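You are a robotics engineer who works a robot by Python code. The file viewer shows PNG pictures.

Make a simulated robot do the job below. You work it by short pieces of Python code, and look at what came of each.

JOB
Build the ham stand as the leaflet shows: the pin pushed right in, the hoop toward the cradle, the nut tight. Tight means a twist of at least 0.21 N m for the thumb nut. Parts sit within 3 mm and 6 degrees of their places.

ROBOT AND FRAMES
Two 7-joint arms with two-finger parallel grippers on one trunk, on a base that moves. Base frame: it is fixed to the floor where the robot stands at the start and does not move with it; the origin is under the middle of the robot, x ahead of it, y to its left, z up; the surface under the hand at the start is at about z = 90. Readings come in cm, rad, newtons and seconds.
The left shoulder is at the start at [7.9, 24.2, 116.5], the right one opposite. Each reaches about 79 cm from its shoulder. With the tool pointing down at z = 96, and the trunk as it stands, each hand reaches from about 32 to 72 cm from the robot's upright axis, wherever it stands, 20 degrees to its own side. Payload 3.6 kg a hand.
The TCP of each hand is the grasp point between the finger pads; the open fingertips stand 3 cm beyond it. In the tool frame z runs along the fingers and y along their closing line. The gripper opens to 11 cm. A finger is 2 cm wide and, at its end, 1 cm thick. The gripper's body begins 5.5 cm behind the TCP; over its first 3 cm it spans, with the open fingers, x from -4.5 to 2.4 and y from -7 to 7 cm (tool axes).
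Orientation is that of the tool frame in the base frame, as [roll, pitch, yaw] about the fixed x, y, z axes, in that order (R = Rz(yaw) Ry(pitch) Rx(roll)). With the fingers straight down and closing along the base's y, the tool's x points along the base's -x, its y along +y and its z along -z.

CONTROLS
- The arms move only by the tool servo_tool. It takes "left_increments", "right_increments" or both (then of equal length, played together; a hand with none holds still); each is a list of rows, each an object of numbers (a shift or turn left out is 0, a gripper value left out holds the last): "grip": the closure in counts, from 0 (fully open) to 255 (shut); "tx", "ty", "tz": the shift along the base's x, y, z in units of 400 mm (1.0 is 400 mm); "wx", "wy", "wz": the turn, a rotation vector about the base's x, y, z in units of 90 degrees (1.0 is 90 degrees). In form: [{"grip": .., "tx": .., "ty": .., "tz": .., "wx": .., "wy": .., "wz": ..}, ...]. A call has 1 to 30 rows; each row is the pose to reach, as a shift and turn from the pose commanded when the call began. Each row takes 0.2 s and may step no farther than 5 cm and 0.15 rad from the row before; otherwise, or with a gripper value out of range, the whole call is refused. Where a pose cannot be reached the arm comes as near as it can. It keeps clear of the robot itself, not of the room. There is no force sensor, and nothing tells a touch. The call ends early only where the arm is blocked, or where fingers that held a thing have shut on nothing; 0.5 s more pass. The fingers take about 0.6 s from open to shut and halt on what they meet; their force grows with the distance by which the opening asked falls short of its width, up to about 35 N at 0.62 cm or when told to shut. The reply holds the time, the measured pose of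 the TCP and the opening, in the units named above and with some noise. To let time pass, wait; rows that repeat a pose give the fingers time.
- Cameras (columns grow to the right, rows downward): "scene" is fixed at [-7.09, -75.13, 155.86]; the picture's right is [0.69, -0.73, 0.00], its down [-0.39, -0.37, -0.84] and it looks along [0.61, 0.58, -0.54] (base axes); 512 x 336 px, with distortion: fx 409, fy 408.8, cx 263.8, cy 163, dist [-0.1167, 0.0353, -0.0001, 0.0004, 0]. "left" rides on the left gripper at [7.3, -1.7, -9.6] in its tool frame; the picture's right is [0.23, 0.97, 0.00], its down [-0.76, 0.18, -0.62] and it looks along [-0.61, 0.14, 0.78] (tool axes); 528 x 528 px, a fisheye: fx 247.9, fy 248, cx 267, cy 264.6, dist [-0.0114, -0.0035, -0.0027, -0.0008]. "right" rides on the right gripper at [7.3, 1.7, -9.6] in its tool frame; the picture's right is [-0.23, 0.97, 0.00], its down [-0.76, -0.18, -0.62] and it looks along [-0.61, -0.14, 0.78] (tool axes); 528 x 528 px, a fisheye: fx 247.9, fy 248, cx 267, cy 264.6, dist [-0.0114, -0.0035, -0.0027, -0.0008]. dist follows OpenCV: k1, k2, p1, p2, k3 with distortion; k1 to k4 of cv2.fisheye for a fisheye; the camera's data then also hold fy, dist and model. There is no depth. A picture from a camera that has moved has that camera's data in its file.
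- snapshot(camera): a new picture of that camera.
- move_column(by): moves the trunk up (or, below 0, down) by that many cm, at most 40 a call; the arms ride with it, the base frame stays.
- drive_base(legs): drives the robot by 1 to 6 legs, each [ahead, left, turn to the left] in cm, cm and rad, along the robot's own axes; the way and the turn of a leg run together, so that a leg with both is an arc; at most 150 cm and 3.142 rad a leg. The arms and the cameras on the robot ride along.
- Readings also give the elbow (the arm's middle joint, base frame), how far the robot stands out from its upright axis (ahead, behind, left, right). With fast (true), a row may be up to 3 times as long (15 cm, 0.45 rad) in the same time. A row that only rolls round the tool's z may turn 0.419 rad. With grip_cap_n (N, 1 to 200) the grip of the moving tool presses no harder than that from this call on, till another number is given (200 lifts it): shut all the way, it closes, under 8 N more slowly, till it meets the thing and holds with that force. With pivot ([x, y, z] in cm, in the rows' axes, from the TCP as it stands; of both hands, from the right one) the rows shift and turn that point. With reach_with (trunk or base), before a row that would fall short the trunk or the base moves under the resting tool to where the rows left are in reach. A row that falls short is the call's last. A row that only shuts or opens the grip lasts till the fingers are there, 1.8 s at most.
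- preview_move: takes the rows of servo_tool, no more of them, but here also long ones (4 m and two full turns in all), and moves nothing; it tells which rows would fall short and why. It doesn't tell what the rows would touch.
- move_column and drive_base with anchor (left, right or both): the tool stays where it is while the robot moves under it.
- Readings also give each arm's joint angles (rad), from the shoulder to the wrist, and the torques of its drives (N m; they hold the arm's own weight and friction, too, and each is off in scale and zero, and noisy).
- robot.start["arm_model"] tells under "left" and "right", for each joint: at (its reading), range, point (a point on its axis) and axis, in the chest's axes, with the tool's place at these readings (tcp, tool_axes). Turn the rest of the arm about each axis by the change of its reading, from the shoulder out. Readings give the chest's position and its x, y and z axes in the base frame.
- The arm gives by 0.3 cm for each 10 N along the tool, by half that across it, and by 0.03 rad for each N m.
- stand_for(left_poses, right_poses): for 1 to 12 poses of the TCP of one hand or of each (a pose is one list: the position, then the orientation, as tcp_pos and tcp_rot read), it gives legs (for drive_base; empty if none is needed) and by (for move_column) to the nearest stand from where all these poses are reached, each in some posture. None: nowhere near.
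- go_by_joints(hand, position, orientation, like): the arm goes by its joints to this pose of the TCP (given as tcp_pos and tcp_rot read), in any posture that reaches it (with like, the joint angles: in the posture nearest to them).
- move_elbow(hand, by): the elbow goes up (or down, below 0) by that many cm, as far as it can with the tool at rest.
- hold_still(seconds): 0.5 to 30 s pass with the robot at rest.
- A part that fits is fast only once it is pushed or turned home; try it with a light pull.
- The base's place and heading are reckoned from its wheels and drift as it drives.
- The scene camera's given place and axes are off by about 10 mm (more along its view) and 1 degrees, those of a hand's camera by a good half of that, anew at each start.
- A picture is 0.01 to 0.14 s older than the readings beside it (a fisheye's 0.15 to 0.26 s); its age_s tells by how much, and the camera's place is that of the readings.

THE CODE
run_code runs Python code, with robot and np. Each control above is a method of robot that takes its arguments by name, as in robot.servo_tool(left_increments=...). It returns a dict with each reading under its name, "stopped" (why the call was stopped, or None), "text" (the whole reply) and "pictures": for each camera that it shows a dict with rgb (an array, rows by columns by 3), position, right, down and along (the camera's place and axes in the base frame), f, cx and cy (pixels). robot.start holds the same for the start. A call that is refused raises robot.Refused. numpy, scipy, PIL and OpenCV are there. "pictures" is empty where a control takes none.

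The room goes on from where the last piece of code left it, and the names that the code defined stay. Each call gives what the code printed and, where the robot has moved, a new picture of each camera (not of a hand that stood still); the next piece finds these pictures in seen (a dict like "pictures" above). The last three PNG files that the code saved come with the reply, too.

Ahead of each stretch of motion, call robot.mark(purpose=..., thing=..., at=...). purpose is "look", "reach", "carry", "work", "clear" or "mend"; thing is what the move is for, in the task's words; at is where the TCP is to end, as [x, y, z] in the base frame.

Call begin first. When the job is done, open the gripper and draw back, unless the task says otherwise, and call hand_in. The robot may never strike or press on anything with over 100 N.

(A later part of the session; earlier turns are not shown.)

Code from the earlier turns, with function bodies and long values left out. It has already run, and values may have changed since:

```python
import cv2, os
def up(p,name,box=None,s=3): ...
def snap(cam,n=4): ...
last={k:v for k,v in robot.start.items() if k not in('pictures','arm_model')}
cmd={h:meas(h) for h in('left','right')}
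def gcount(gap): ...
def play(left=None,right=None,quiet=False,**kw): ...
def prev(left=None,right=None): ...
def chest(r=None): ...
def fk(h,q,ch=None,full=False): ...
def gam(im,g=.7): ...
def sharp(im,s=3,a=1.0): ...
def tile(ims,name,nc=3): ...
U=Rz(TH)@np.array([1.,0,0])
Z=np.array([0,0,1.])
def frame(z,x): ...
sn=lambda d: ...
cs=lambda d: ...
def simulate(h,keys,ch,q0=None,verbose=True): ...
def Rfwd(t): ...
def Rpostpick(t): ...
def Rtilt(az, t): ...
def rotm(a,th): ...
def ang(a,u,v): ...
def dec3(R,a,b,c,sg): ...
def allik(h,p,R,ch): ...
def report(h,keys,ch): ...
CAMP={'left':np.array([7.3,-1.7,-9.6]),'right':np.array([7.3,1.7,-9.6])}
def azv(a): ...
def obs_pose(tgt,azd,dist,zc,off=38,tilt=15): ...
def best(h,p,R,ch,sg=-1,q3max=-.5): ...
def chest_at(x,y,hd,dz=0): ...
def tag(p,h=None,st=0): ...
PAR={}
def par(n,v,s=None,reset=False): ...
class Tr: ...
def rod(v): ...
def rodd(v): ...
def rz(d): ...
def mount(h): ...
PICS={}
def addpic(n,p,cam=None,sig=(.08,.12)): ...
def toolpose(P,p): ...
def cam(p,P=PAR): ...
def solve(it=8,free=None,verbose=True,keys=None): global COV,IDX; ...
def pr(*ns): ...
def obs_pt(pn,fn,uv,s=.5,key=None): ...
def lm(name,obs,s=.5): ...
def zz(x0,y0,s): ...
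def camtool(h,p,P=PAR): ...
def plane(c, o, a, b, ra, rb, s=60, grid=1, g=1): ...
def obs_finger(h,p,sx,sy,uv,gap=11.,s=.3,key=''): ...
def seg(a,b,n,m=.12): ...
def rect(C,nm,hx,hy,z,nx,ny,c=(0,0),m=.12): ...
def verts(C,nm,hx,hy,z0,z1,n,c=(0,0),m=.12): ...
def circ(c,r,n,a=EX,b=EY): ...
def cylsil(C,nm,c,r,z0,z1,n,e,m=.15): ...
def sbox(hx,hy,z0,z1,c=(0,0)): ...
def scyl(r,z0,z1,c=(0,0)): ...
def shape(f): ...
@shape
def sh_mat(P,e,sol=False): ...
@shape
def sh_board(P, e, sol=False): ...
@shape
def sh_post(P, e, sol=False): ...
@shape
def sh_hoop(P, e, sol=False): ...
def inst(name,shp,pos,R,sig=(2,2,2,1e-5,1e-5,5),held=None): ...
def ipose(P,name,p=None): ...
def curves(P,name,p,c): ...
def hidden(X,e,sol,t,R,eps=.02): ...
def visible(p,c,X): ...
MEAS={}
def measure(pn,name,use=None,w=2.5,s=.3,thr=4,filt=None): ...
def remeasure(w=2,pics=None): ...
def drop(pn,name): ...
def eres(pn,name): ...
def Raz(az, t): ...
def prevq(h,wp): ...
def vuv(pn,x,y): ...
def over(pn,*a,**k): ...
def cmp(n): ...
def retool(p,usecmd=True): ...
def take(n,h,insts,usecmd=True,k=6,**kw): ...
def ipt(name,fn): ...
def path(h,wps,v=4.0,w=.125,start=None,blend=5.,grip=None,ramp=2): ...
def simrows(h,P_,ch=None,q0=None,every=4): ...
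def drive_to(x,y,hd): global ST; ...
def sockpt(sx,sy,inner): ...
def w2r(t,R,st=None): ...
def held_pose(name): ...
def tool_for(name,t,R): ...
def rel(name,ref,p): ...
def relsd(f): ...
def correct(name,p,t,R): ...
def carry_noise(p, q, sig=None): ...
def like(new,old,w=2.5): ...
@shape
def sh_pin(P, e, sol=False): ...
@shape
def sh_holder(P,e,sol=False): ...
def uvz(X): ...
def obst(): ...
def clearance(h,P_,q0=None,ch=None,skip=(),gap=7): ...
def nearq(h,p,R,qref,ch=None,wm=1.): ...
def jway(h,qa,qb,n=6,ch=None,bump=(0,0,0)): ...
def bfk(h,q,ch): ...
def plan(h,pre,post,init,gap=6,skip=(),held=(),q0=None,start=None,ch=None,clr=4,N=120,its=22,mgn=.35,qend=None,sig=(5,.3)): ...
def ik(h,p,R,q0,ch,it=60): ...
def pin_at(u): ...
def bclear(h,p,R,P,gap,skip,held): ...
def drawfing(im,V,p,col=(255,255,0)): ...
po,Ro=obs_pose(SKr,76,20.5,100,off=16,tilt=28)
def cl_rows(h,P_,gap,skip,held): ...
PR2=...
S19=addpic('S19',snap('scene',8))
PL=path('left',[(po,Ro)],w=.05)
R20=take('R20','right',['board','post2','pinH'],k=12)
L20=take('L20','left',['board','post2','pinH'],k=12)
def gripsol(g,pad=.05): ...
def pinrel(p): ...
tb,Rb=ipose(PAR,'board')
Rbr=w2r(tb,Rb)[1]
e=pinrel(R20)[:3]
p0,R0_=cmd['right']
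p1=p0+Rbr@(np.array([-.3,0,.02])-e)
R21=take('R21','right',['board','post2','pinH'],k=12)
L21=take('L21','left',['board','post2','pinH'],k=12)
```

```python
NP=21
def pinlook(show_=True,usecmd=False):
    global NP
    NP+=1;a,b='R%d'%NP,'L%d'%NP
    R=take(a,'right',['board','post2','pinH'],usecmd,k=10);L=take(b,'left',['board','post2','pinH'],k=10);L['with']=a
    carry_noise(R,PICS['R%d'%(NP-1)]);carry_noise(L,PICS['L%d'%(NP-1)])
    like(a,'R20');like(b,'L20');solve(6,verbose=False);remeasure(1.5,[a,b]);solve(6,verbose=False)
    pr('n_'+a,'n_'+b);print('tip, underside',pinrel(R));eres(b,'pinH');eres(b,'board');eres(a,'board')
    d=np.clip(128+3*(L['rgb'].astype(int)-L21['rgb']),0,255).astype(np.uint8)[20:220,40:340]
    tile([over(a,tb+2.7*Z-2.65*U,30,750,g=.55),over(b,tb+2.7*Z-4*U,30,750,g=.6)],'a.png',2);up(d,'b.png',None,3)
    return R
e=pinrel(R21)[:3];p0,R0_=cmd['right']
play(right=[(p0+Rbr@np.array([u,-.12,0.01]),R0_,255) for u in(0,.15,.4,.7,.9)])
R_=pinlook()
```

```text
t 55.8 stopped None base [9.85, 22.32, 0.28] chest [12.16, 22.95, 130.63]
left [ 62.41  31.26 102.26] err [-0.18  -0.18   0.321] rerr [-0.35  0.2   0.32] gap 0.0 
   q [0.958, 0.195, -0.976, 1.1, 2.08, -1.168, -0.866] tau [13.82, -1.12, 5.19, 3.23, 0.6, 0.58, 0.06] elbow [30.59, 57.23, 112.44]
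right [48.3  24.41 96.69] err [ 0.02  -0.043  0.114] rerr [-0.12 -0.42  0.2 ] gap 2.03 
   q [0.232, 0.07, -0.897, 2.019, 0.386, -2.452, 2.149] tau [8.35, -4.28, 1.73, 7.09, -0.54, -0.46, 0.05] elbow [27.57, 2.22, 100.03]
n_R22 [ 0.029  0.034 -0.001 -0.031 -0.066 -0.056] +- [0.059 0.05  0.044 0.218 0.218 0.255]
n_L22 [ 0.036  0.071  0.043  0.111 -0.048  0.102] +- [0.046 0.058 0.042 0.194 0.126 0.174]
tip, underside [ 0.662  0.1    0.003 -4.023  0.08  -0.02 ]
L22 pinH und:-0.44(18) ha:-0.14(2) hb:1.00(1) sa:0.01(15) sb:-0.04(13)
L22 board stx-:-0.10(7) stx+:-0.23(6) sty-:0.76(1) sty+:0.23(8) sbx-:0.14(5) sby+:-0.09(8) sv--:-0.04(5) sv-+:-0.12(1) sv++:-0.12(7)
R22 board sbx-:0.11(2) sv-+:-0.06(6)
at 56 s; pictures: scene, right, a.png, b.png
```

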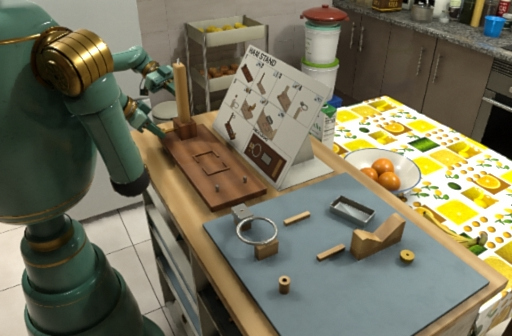

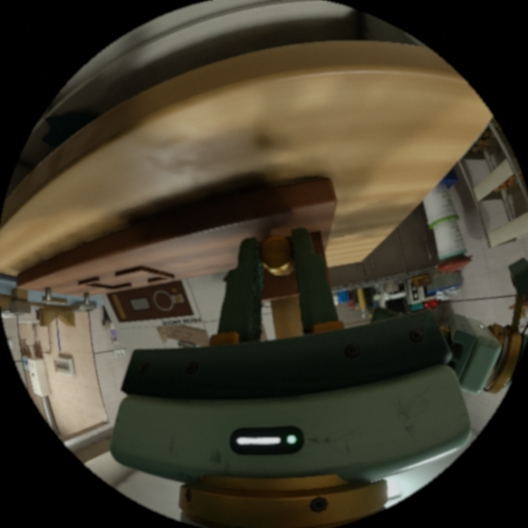

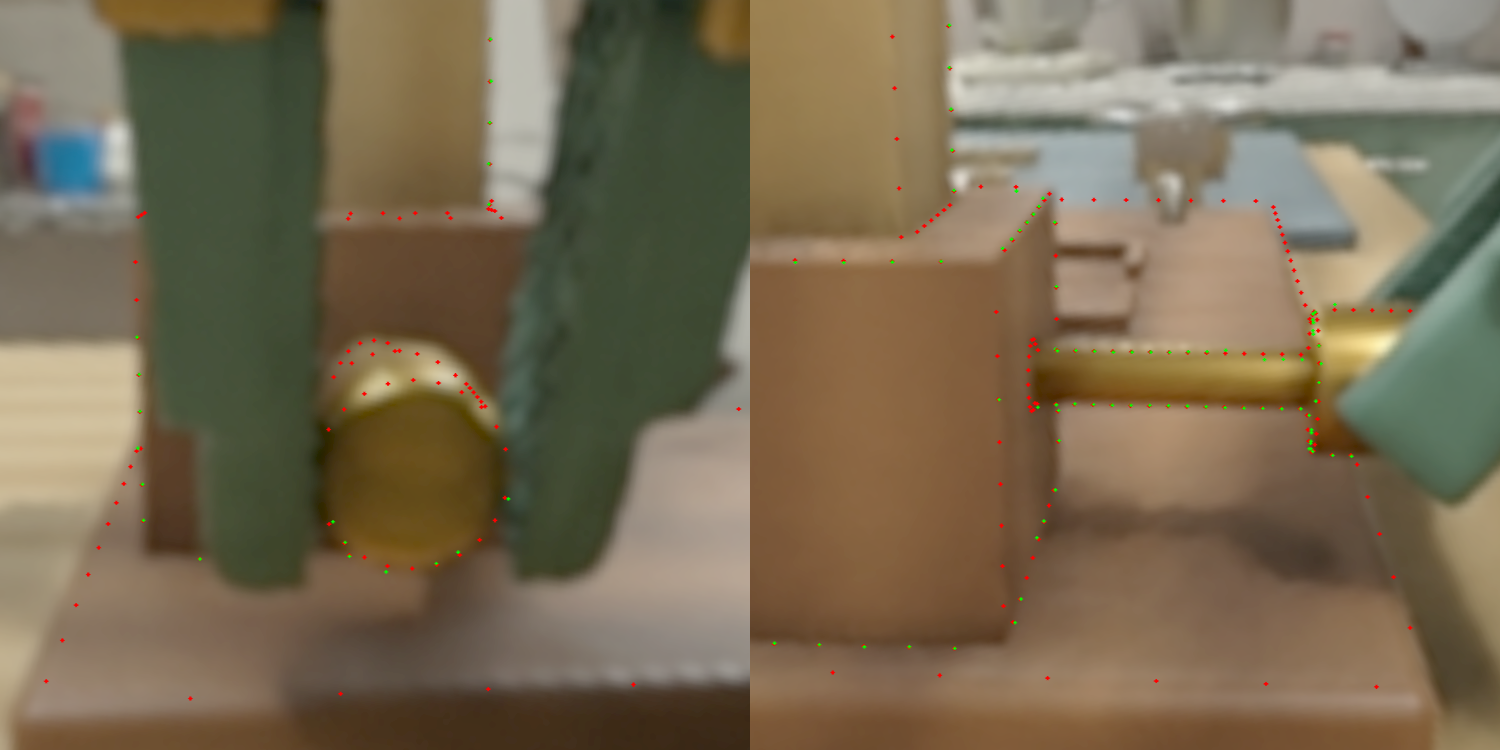

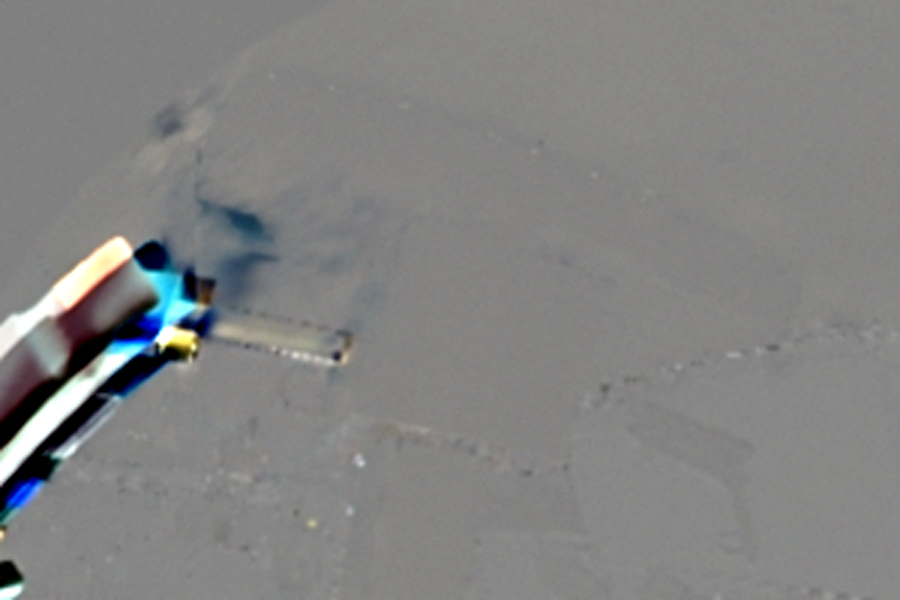

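```python
p0,R0_=cmd['right']
play(right=[(p0+Rbr@np.array([u,-.05,0.0]),R0_,255) for u in(.2,.5,.85,1.25,1.7,2.2,2.65,2.95)])
R_=pinlook()
```

```text
t 57.9 stopped None base [9.86, 22.32, 0.28] chest [12.17, 22.96, 130.6]
left [ 62.41  31.27 102.25] err [-0.18  -0.17   0.311] rerr [-0.35  0.2   0.32] gap 0.0 
   q [0.958, 0.195, -0.976, 1.101, 2.08, -1.168, -0.864] tau [14.36, -0.95, 5.43, 3.75, 0.6, 0.58, 0.07] elbow [30.59, 57.23, 112.44]
right [51.04 23.51 96.67] err [-0.076 -0.129  0.079] rerr [-0.19 -0.34  0.29] gap 2.03 
   q [0.293, 0.115, -0.866, 1.991, 0.44, -2.405, 2.124] tau [9.71, -4.23, 2.69, 6.49, -0.59, -0.65, 0.07] elbow [29.9, 1.26, 100.64]
n_R23 [ 0.088  0.041 -0.037 -0.158 -0.027 -0.094] +- [0.045 0.042 0.039 0.185 0.245 0.261]
n_L23 [ 0.069  0.053  0.031  0.072 -0.043 -0.031] +- [0.042 0.054 0.04  0.191 0.121 0.162]
tip, underside [ 3.726 -0.033 -0.077 -0.956 -0.055 -0.115]
L23 pinH und:-0.16(9) ha:-0.03(2) hb:-0.34(3) sa:0.17(3) sb:0.18(3)
L23 board stx-:-0.14(7) stx+:-0.24(6) sty-:0.53(1) sty+:0.13(8) sbx-:0.13(4) sby+:-0.08(8) sv--:-0.01(6) sv-+:-0.07(7) sv++:-0.10(7)
R23 board sbx-:0.14(3) sv--:0.44(3) sv-+:-0.19(8)
at 58 s; pictures: scene, right, a.png, b.png
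```

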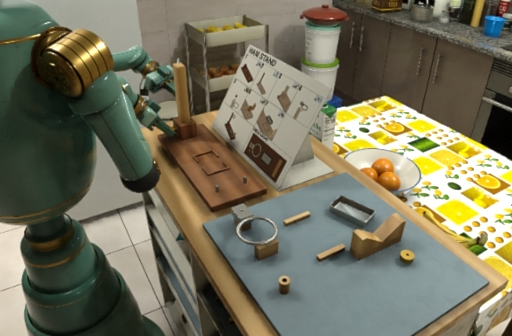

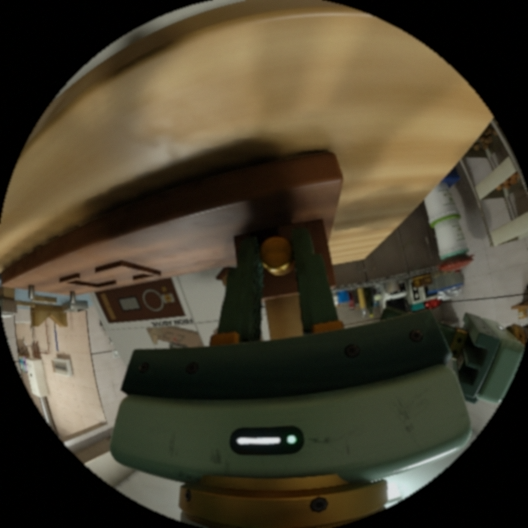

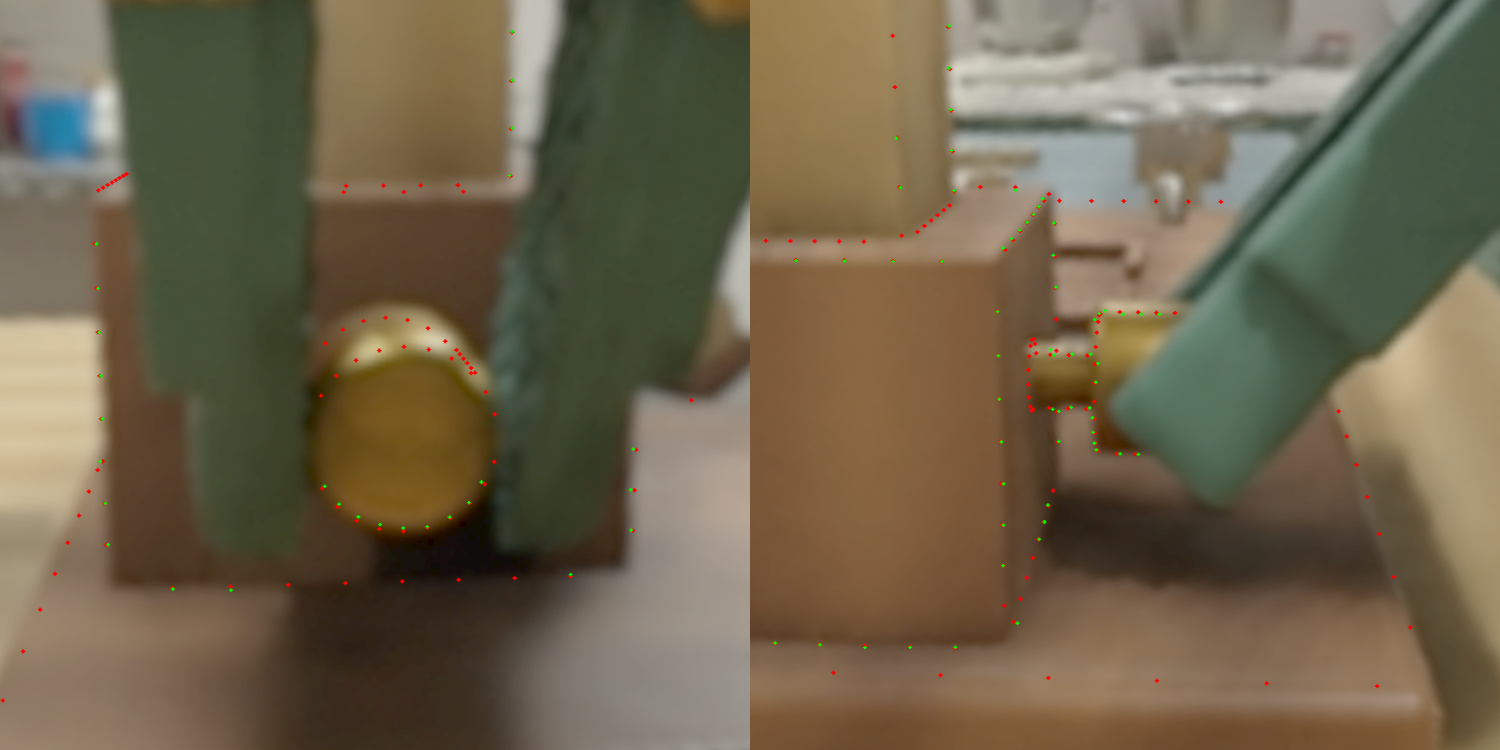

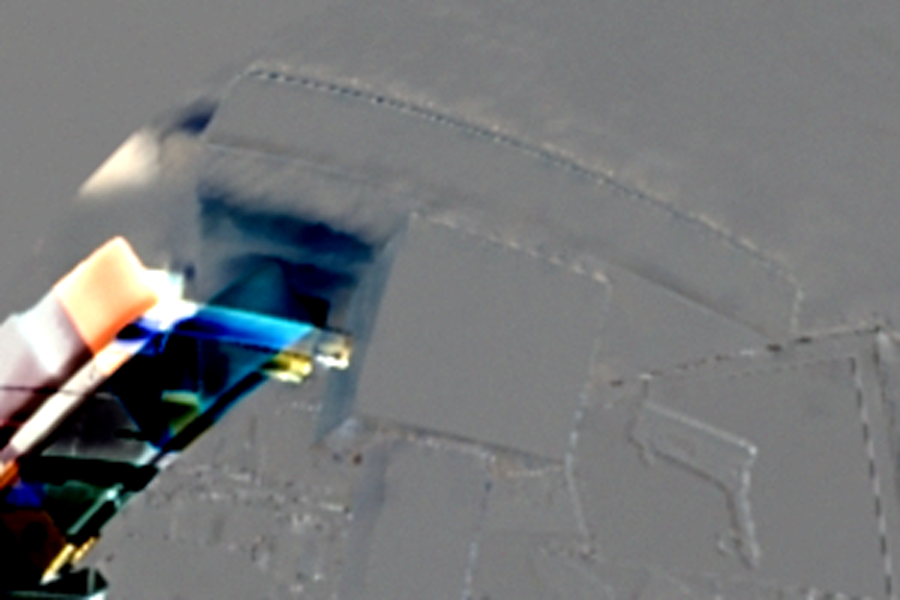

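```python
def wrench(h,tau0,r=None):
    r=r or last;t,Q,P,Ax=fk(h,r[h+'_joint angles'],chest(r),True);J=np.cross(Ax,t+2.4*Q[:,2]-P)/100
    w=1/np.array([.7,.7,.5,.5,.15,.15,.1]);return np.linalg.lstsq(J*w[:,None],(np.array(r[h+'_joint torques'])-tau0)*w,rcond=None)[0]
tau0=np.array(last['right_joint torques'])
p0,R0_=cmd['right']
play(right=[(p0+Rbr@np.array([u,0,0.04]),R0_,255) for u in(.15,.35,.6,.85,1.05,1.15)])
print('force on the pin',Rbr.T@wrench('right',tau0))
R_=pinlook()
```

```text
t 59.3 stopped None base [9.84, 22.32, 0.28] chest [12.02, 22.85, 130.45]
left [ 62.38  31.3  102.22] err [-0.21  -0.14   0.281] rerr [-0.33  0.15  0.3 ] gap 0.0 
   q [0.958, 0.195, -0.976, 1.101, 2.08, -1.168, -0.864] tau [13.83, -1.23, 5.16, 3.41, 0.61, 0.59, 0.04] elbow [30.59, 57.23, 112.44]
right [51.9  23.39 96.76] err [-0.327  0.049  0.123] rerr [-0.12 -0.07  0.35] gap 2.03 
   q [0.311, 0.119, -0.843, 1.979, 0.457, -2.391, 2.103] tau [12.2, -1.85, 4.43, 6.6, -1.49, -0.86, 0.03] elbow [30.08, 1.34, 100.79]
force on the pin [ 7.382  1.573 -0.311]
n_R24 [ 0.097 -0.01   0.005 -0.003  0.089 -0.042] +- [0.04  0.039 0.037 0.169 0.251 0.262]
n_L24 [ 0.052  0.079  0.036  0.039 -0.005 -0.094] +- [0.04  0.052 0.039 0.191 0.119 0.16 ]
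tip, underside [ 4.642  0.02  -0.033 -0.042 -0.006 -0.032]
L24 pinH und:-0.22(11) ha:-0.08(2) hb:-0.12(4)
L24 board stx-:-0.19(8) stx+:-0.20(6) sty-:0.86(1) sty+:0.19(8) sbx-:0.24(6) sby+:-0.14(8) sv--:0.06(3) sv-+:-0.12(7) sv++:-0.09(7)
R24 board sbx-:0.10(3) sv--:0.25(4) sv-+:-0.18(8)
at 59 s; pictures: scene, right, a.png, b.png
```

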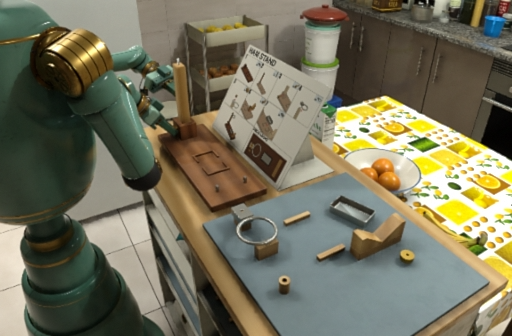

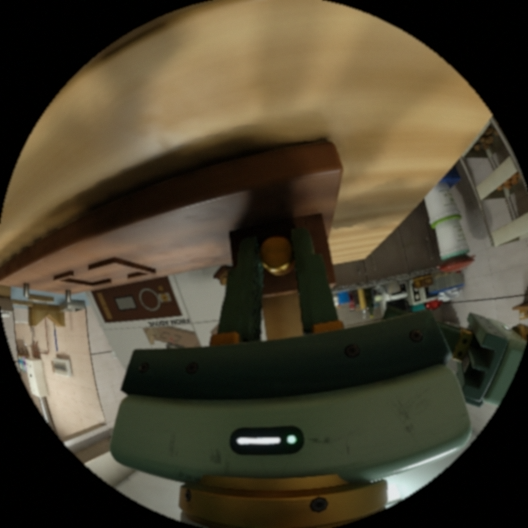

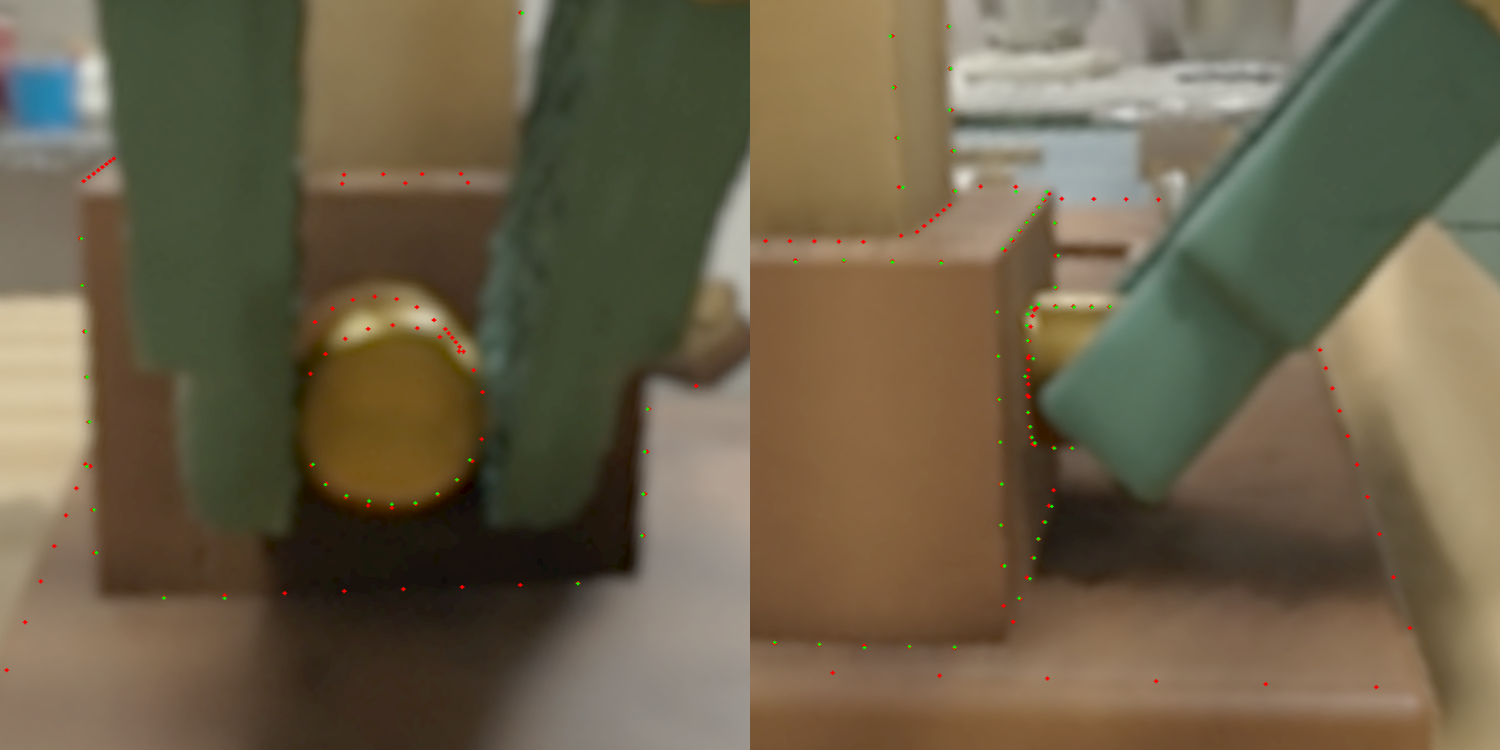

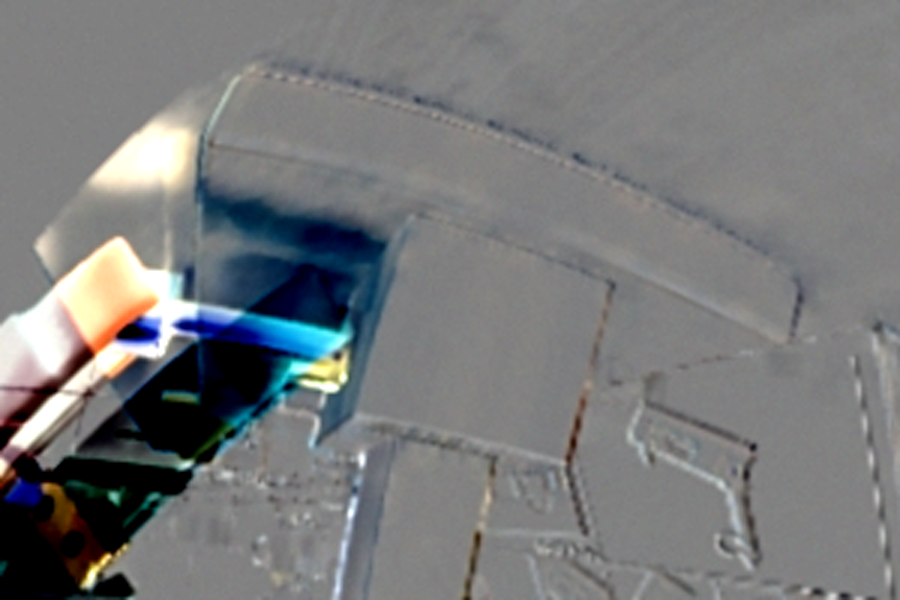

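```python
pH=p0+Rbr@np.array([.92,0,.04])   # commanded pose at which the head just touches
play(right=[(pH+u*Rbr[:,0],R0_,255) for u in(.38,.52)])
print('force on the pin',Rbr.T@wrench('right',tau0))
R_=pinlook();os.rename('b.png','c.png')
play(right=[(pH+u*Rbr[:,0],R0_,255) for u in(.25,0,-.2)])
print('force on the pin',Rbr.T@wrench('right',tau0))
R_=pinlook()
```

```text
t 60.0 stopped None base [9.85, 22.32, 0.28] chest [11.99, 22.87, 130.45]
left [ 62.36  31.32 102.24] err [-0.23  -0.12   0.301] rerr [-0.37  0.08  0.46] gap 0.0 
   q [0.958, 0.195, -0.976, 1.101, 2.08, -1.168, -0.864] tau [13.83, -1.48, 5.31, 3.38, 0.63, 0.6, 0.02] elbow [30.59, 57.23, 112.44]
right [52.09 23.35 96.77] err [-0.417  0.084  0.131] rerr [ 0.05 -0.11  0.39] gap 2.03 
   q [0.316, 0.122, -0.841, 1.976, 0.459, -2.384, 2.1] tau [12.01, -1.23, 4.65, 6.2, -1.53, -1.04, 0.02] elbow [30.73, 1.27, 100.85]
force on the pin [ 7.857  0.472 -1.055]
n_R25 [-0.151  0.024 -0.002 -0.108  0.166 -0.025] +- [0.038 0.037 0.035 0.156 0.247 0.259]
n_L25 [-0.133  0.072  0.029  0.127  0.06  -0.028] +- [0.039 0.05  0.038 0.185 0.114 0.157]
tip, underside [ 4.671  0.024  0.021 -0.014 -0.011  0.023]
L25 pinH und:-0.13(11) ha:-0.01(1) hb:-0.14(4)
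L25 board stx-:-0.12(7) stx+:-0.12(6) sty-:-0.46(1) sty+:0.20(8) sbx-:-0.05(4) sby+:0.01(8) sv--:-0.11(3) sv-+:0.08(7) sv++:0.03(7)
R25 board sbx-:0.07(3) sv--:0.22(4) sv-+:-0.14(8)
t 61.0 stopped None base [9.86, 22.32, 0.28] chest [12.16, 22.76, 130.65]
left [ 62.55  31.41 102.1 ] err [-0.04  -0.03   0.161] rerr [-0.34  0.17  0.25] gap 0.0 
   q [0.958, 0.195, -0.976, 1.101, 2.08, -1.168, -0.864] tau [14.03, -1.43, 5.51, 3.38, 0.63, 0.62, 0.01] elbow [30.59, 57.23, 112.44]
right [51.66 23.37 96.79] err [-0.151 -0.082  0.155] rerr [-0.12 -0.42  0.25] gap 2.03 
   q [0.304, 0.119, -0.848, 1.984, 0.442, -2.389, 2.103] tau [8.83, -3.05, 2.2, 6.75, -0.64, -0.6, 0.06] elbow [30.02, 1.52, 100.74]
force on the pin [-0.618 -0.827 -0.259]
n_R26 [ 0.032  0.008 -0.081 -0.263  0.065 -0.006] +- [0.037 0.036 0.034 0.149 0.243 0.258]
n_L26 [-0.173  0.025  0.068  0.164  0.02   0.14 ] +- [0.038 0.049 0.037 0.181 0.115 0.157]
tip, underside [ 4.432 -0.044 -0.028 -0.254 -0.078 -0.073]
L26 pinH und:-0.74(5) ha:-0.00(2) hb:-0.13(4) sb:-0.03(1)
L26 board stx-:-0.10(8) stx+:-0.06(6) sty-:-0.35(1) sty+:0.23(8) sbx-:0.12(3) sby+:-0.07(8) sv--:-0.11(3) sv-+:0.11(7) sv++:-0.01(8)
R26 board sbx-:0.20(3) sv--:0.02(4) sv-+:0.06(8)
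at 61 s; pictures: scene, c.png, a.png, b.png
```

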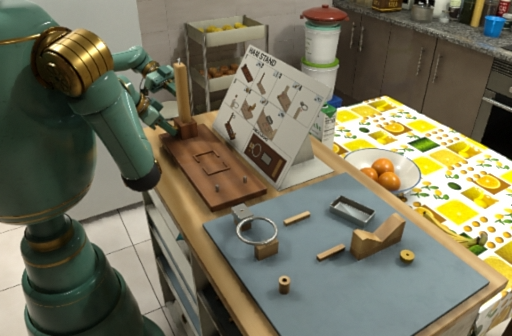

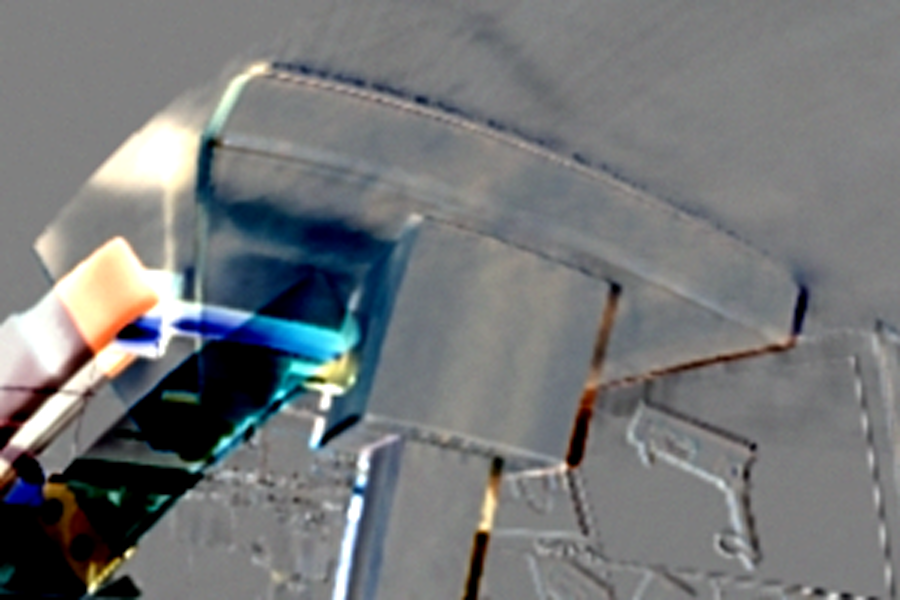

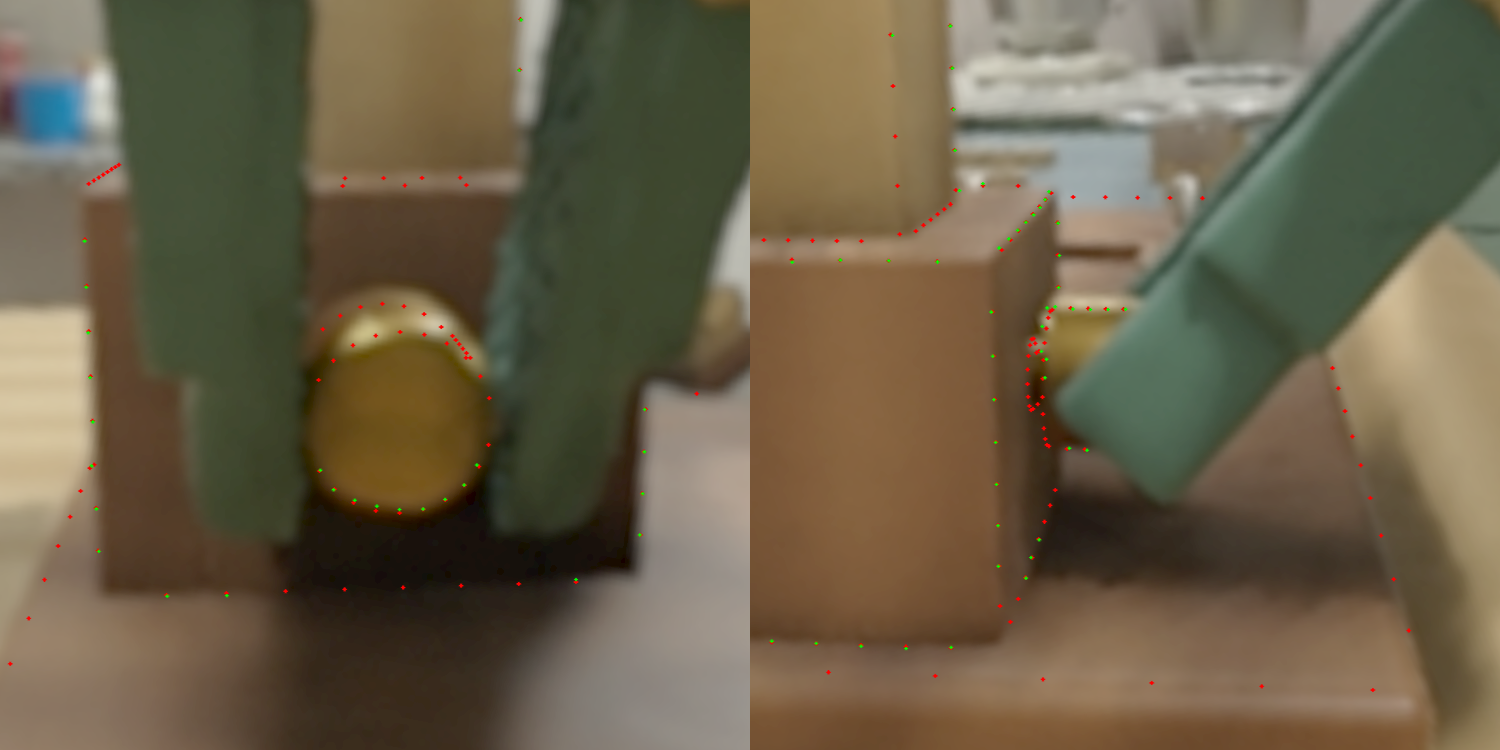

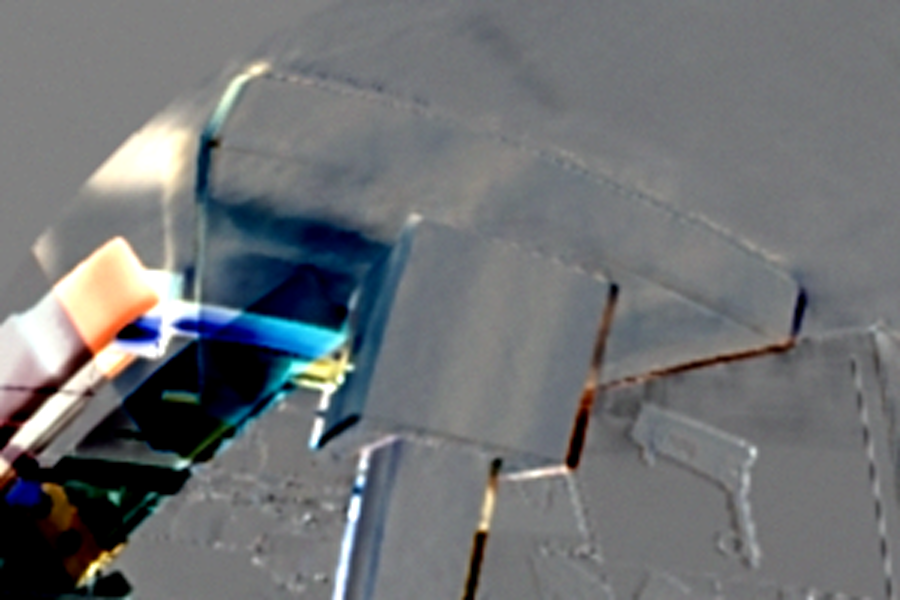

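```python
# the board has moved: newer pictures get their own board pose
inst('board1','board',PAR['p_board'][:3]+.25*U,ipose(PAR,'board')[1],sig=(.5,.5,.02,1e-5,1e-5,.7))
inst('post3','post',[0,0,0],np.eye(3),sig=(.04,.04,.03,.7,.7,1),held='board1')
for n in('R25','L25','R26','L26'):
    PICS[n]['insts']=['board1','post3','pinH']
    for o,nw in(('board','board1'),('post2','post3')):
        M=MEAS[(n,o)];drop(n,o);MEAS[(n,nw)]=M
    PAR['n_'+n][:3]+=.25*U
PAR['p_post3'][:]=PAR['p_post2']
remeasure(2,['R25','L25','R26','L26']);solve(6);pr('p_board','p_board1','n_L26','n_R26','p_post3')
tb,Rb=ipose(PAR,'board1');tbr,Rbr=w2r(tb,Rb)
def boxpts(p,R,g):
    X=np.array([[x,y,z] for x in np.linspace(-4.5,2.4,9) for y in np.linspace(-7,7,15) for z in np.linspace(-12,-5.5,8)]);return p+X@R.T
from scipy.spatial import cKDTree
pr_,Rr_=cmd['right'];tree=cKDTree(boxpts(pr_+.8*Rbr[:,0],Rr_,2))
def brace(az,tl,g,off=0.):
    z=Rbr@np.array([cs(tl)*cs(az),cs(tl)*sn(az),-sn(tl)]);R=frame(z,-Z)
    c=tbr+Rbr@np.array([PAR['d_sock'][0]/2,PAR['d_sock'][1]/2,4.0])
    return c-R@np.array([0,-(g/2+1.0+off),1.6]),R
for az in(-60,-65,-70,-75):
    for g in(0,2.5,4.5):
        p,R=brace(az,28,g);m_,q,d=best('left',p,R,chest(),q3max=1)
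        print(az,g,'d %.1f'%d,'clear %.1f'%tree.query(boxpts(p,R,g))[0].min(),'cam z %.1f'%(p+R@CAMP['left'])[2],prevq('left',[(p,R)])[:110])
up(R26:=PICS['R26'],'a.png',(380,220,528,420),5)
```

```text
its 5 step 0.0029
p_board [57.049 21.482 92.165  0.     0.    -0.603] +- [0.108 0.082 0.049 0.    0.    0.116]
p_board1 [57.177 21.445 92.159  0.     0.    -0.202] +- [0.123 0.099 0.02  0.    0.    0.247]
n_L26 [-0.075 -0.004  0.073  0.192 -0.049  0.115] +- [0.062 0.066 0.052 0.181 0.13  0.202]
n_R26 [ 0.169 -0.027 -0.093 -0.116  0.054 -0.112] +- [0.061 0.062 0.051 0.179 0.246 0.263]
p_post3 [-0.015 -0.007  0.    -0.148  0.153  0.557] +- [0.023 0.022 0.03  0.188 0.164 0.281]
-60 0 d 55.8 clear 0.2 cam z 95.2 every row is in reach
-60 2.5 d 56.9 clear 0.6 cam z 95.2 every row is in reach
-60 4.5 d 57.7 clear 1.4 cam z 95.2 every row is in reach
-65 0 d 57.2 clear 0.4 cam z 95.2 every row is in reach
-65 2.5 d 58.3 clear 1.1 cam z 95.2 every row is in reach
-65 4.5 d 59.2 clear 2.0 cam z 95.2 every row is in reach
-70 0 d 58.6 clear 0.3 cam z 95.3 every row is in reach
-70 2.5 d 59.8 clear 1.5 cam z 95.3 every row is in reach
-70 4.5 d 60.7 clear 2.5 cam z 95.3 every row is in reach
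-75 0 d 60.1 clear 0.9 cam z 95.3 every row is in reach
-75 2.5 d 61.2 clear 2.1 cam z 95.3 left hand would fall short: row 1 (row 1: the arm is stretched; short by 0.5 cm and 0.017 rad; the last pose i
-75 4.5 d 62.1 clear 3.1 cam z 95.3 left hand would fall short: row 1 (row 1: the arm is stretched; short by 1.3 cm and 0.035 rad; the last pose i
at 61 s; pictures: scene, a.png
```

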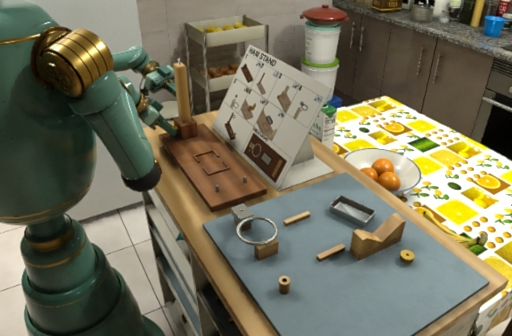

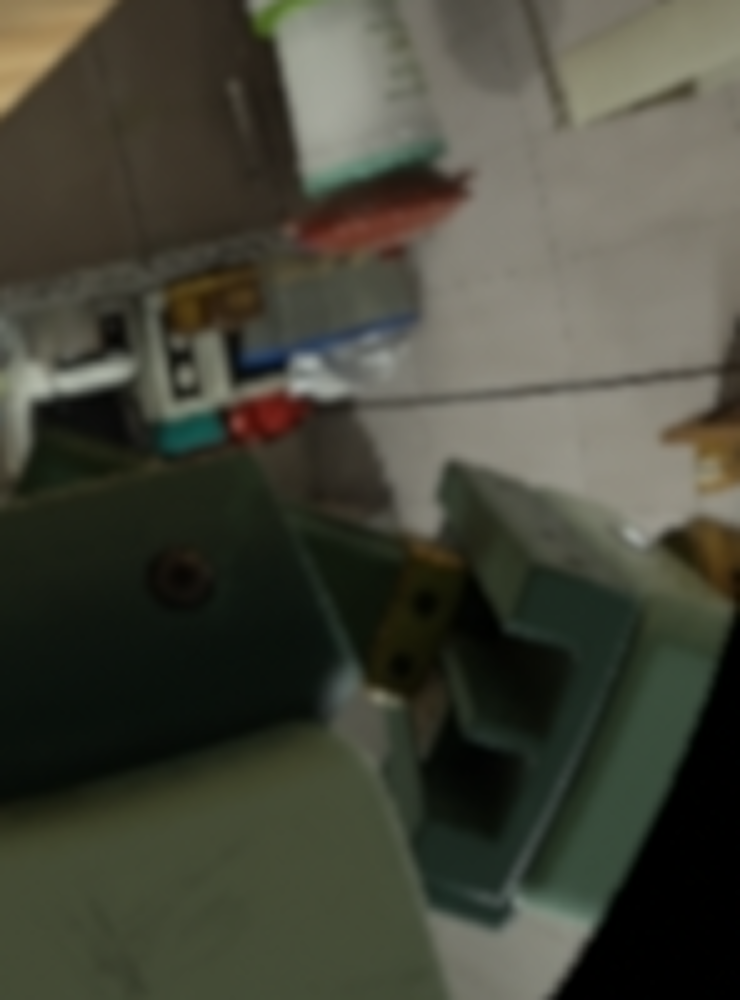

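```python
pb1,Rb1=brace(-64,30,4.5,.9);pb0,_=brace(-64,30,4.5,0.)
robot.mark(purpose='reach',thing='board (to steady it)',at=pb0.tolist())
PL=path('left',[(pb1-2.5*Rb1[:,2],Rb1),(pb1,Rb1),(pb0,Rb1)],v=1.5,blend=1,grip=gcount(4.5));print(len(PL),prevq('left',PL))
r=play(left=PL)
L27=take('L27','left',['board1','post3','pinH'],k=10);R27=take('R27','right',['board1','post3','pinH'],False,k=10);L27['with']='R27'
tile([over('R27',tb+2.7*Z-2.65*U,30,750,g=.55),over('L27',tb+4*Z,60,750,g=.6)],'a.png',2)
print('force on the pin',Rbr.T@wrench('right',tau0))
```

```text
8 every row is in reach
t 62.9 stopped None base [9.87, 22.32, 0.28] chest [12.21, 22.93, 130.67]
left [63.98 26.41 97.54] err [-0.008 -0.048  0.273] rerr [-0.1  -0.15  0.65] gap 4.4 
   q [0.99, -0.047, -0.96, 0.71, 2.086, -1.222, -1.087] tau [12.57, -4.35, 2.25, 4.67, 0.91, -0.3, 0.15] elbow [33.05, 50.02, 113.25]
right [51.85 23.37 96.7 ] err [ 0.039 -0.082  0.065] rerr [-0.13 -0.3   0.33] gap 2.03 
   q [0.302, 0.119, -0.848, 1.984, 0.442, -2.389, 2.103] tau [8.98, -3.86, 2.38, 6.71, -0.6, -0.49, 0.09] elbow [30.02, 1.52, 100.74]
force on the pin [-0.368  0.134 -0.238]
at 63 s; pictures: scene, left, a.png
```

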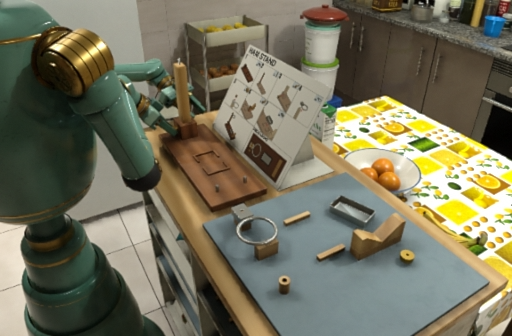

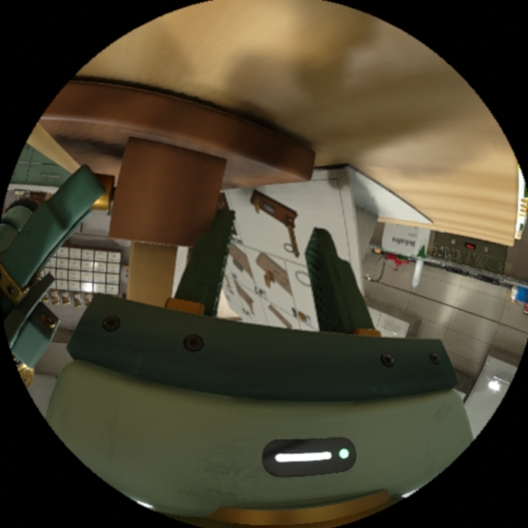

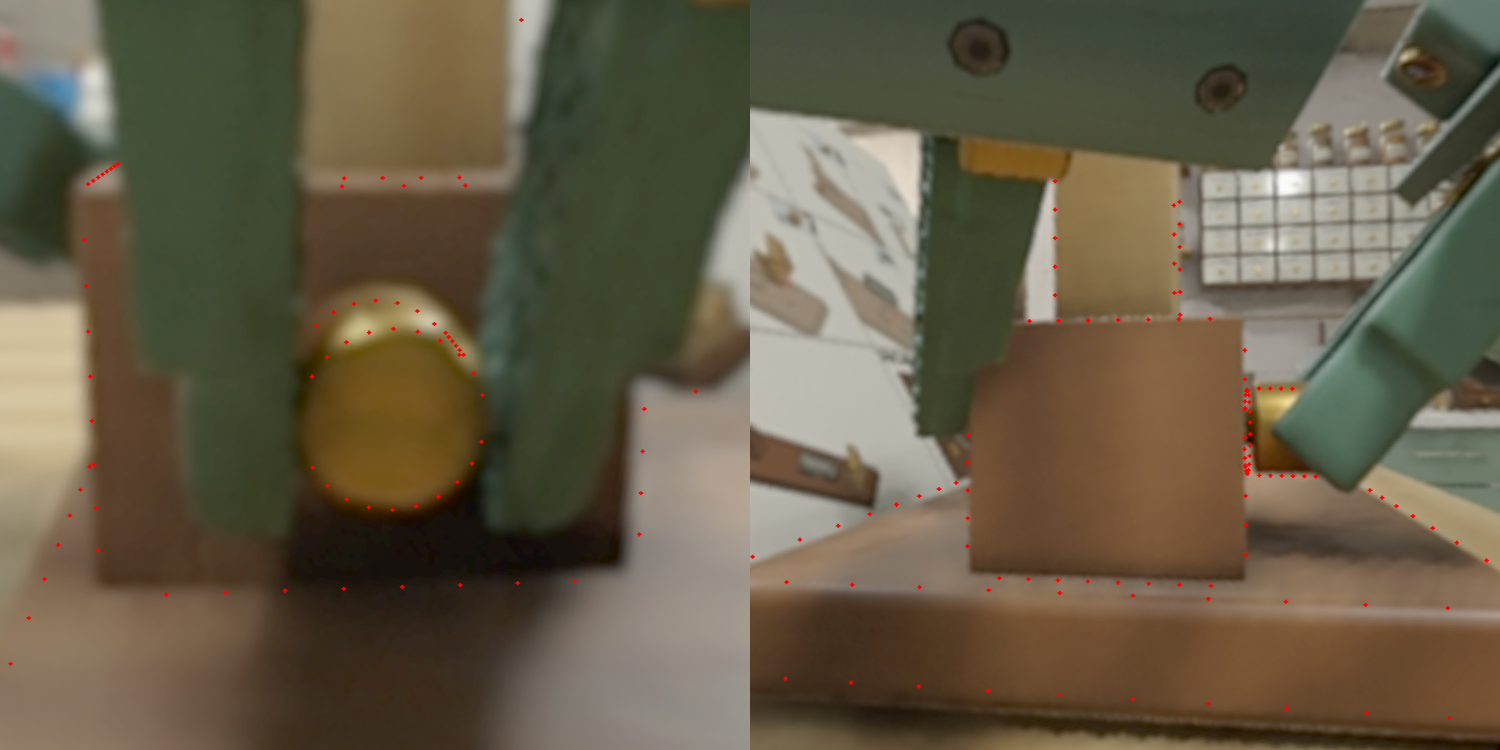

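```python
p0,R0_=cmd['right']
robot.mark(purpose='work',thing='pin',at=(p0+.3*Rbr[:,0]).tolist())
play(right=[(p0+u*Rbr[:,0],R0_,255) for u in(.15,.4,.7,1.0,1.25,1.35)])
print('force on the pin',Rbr.T@wrench('right',tau0))
L28=take('L28','left',['board1','post3'],False,k=10)
tile([over('L27',tb+2.7*Z-3*U,30,750,g=.6,draw=False),over('L28',tb+2.7*Z-3*U,30,750,g=.6,draw=False)],'a.png',2)
```

```text
t 64.3 stopped None base [9.84, 22.32, 0.28] chest [12.07, 22.94, 130.61]
left [64.13 26.37 97.6 ] err [ 0.142 -0.088  0.333] rerr [ 0.01 -0.39  0.98] gap 4.28 
   q [0.99, -0.051, -0.958, 0.705, 2.079, -1.208, -1.091] tau [11.24, -4.67, 1.72, 4.86, 1.15, -1.91, 0.0] elbow [33.26, 49.81, 113.47]
right [52.29 23.39 96.72] err [-0.824  0.292  0.078] rerr [ 0.06  0.42 -0.01] gap 2.05 
   q [0.314, 0.115, -0.826, 1.97, 0.461, -2.381, 2.086] tau [16.71, 0.1, 7.29, 6.05, -2.84, -1.12, -0.06] elbow [30.37, 1.4, 100.92]
force on the pin [19.573  5.29  -1.092]
at 64 s; pictures: scene, right, a.png
```

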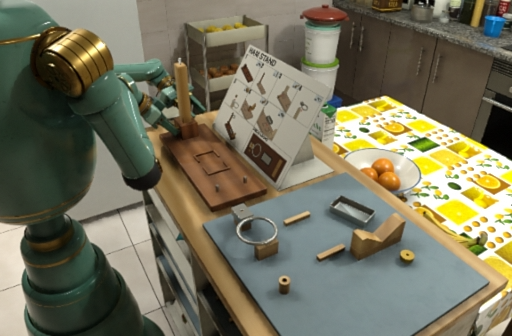

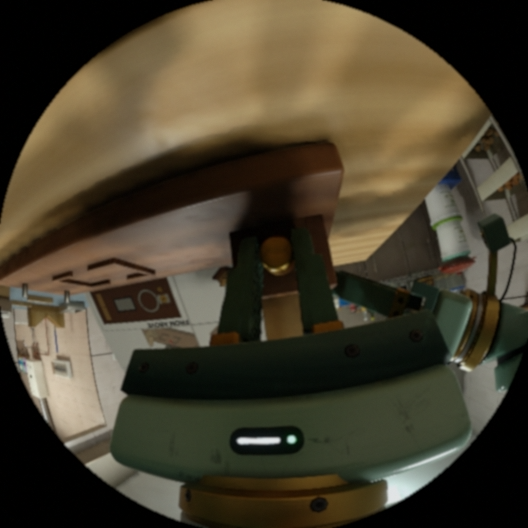

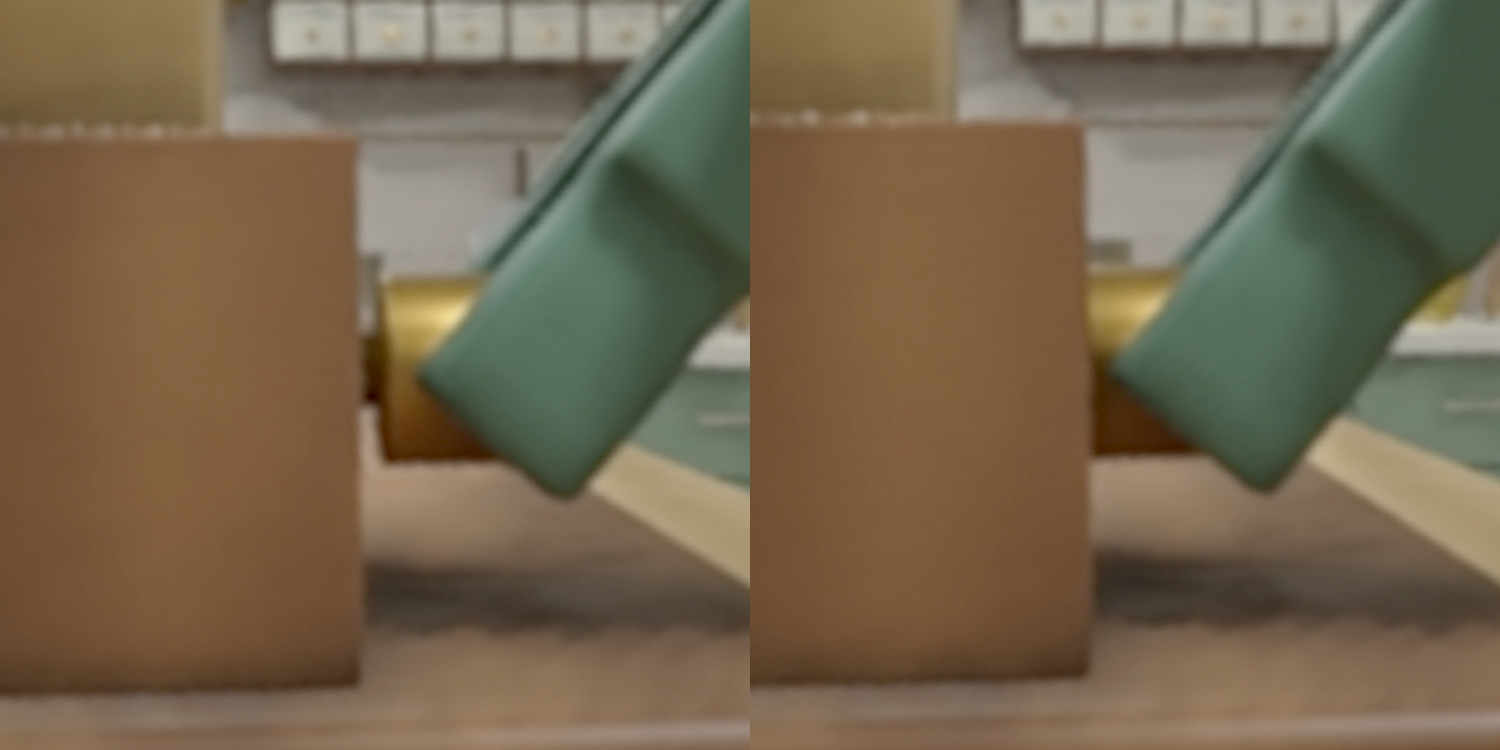

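```python
r=play(right=[(p0+u*Rbr[:,0],R0_,255) for u in(1.6,1.85,2.05)])
print('force on the pin',Rbr.T@wrench('right',tau0))
L29=take('L29','left',['board1','post3'],False,k=10)
r=play(right=[(p0+u*Rbr[:,0],R0_,255) for u in((1.4,.7,.25,-.03) if not r['stopped'] else(.25,-.03))])
print('force on the pin',Rbr.T@wrench('right',tau0))
L30=take('L30','left',['board1','post3'],False,k=10)
tile([over('L29',tb+2.7*Z-3*U,30,750,g=.6,draw=False),over('L30',tb+2.7*Z-3*U,30,750,g=.6,draw=False)],'a.png',2)
```

```text
t 65.2 stopped None base [9.86, 22.32, 0.28] chest [12.07, 22.94, 130.61]
left [64.15 26.4  97.59] err [ 0.162 -0.058  0.323] rerr [ 0.09 -0.52  1.52] gap 4.2 
   q [0.99, -0.054, -0.958, 0.702, 2.073, -1.196, -1.094] tau [10.43, -3.79, 0.12, 5.34, 1.11, -3.26, 0.03] elbow [33.26, 49.81, 113.47]
right [52.8  23.18 96.77] err [-0.989  0.265  0.124] rerr [0.19 0.74 0.2 ] gap 2.06 
   q [0.321, 0.115, -0.813, 1.963, 0.471, -2.374, 2.075] tau [18.28, 1.7, 9.03, 5.97, -4.0, -1.71, -0.07] elbow [30.67, 1.53, 100.84]
force on the pin [25.181  4.126  0.177]
t 66.3 stopped None base [9.86, 22.32, 0.28] chest [12.34, 22.95, 130.67]
left [63.94 26.43 97.54] err [-0.048 -0.028  0.273] rerr [-0.15 -0.19  0.7 ] gap 4.37 
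   q [0.988, -0.049, -0.958, 0.709, 2.086, -1.216, -1.089] tau [12.72, -4.67, 2.28, 3.92, 0.83, -0.7, 0.03] elbow [33.22, 49.98, 112.99]
right [51.95 23.27 96.78] err [ 0.168 -0.19   0.145] rerr [-0.21 -0.4   0.07] gap 2.06 
   q [0.305, 0.12, -0.85, 1.983, 0.445, -2.391, 2.108] tau [9.18, -4.06, 2.2, 6.96, -0.57, -0.45, 0.08] elbow [30.2, 1.32, 100.54]
force on the pin [-0.888  0.395  0.368]
at 66 s; pictures: scene, right, a.png
```

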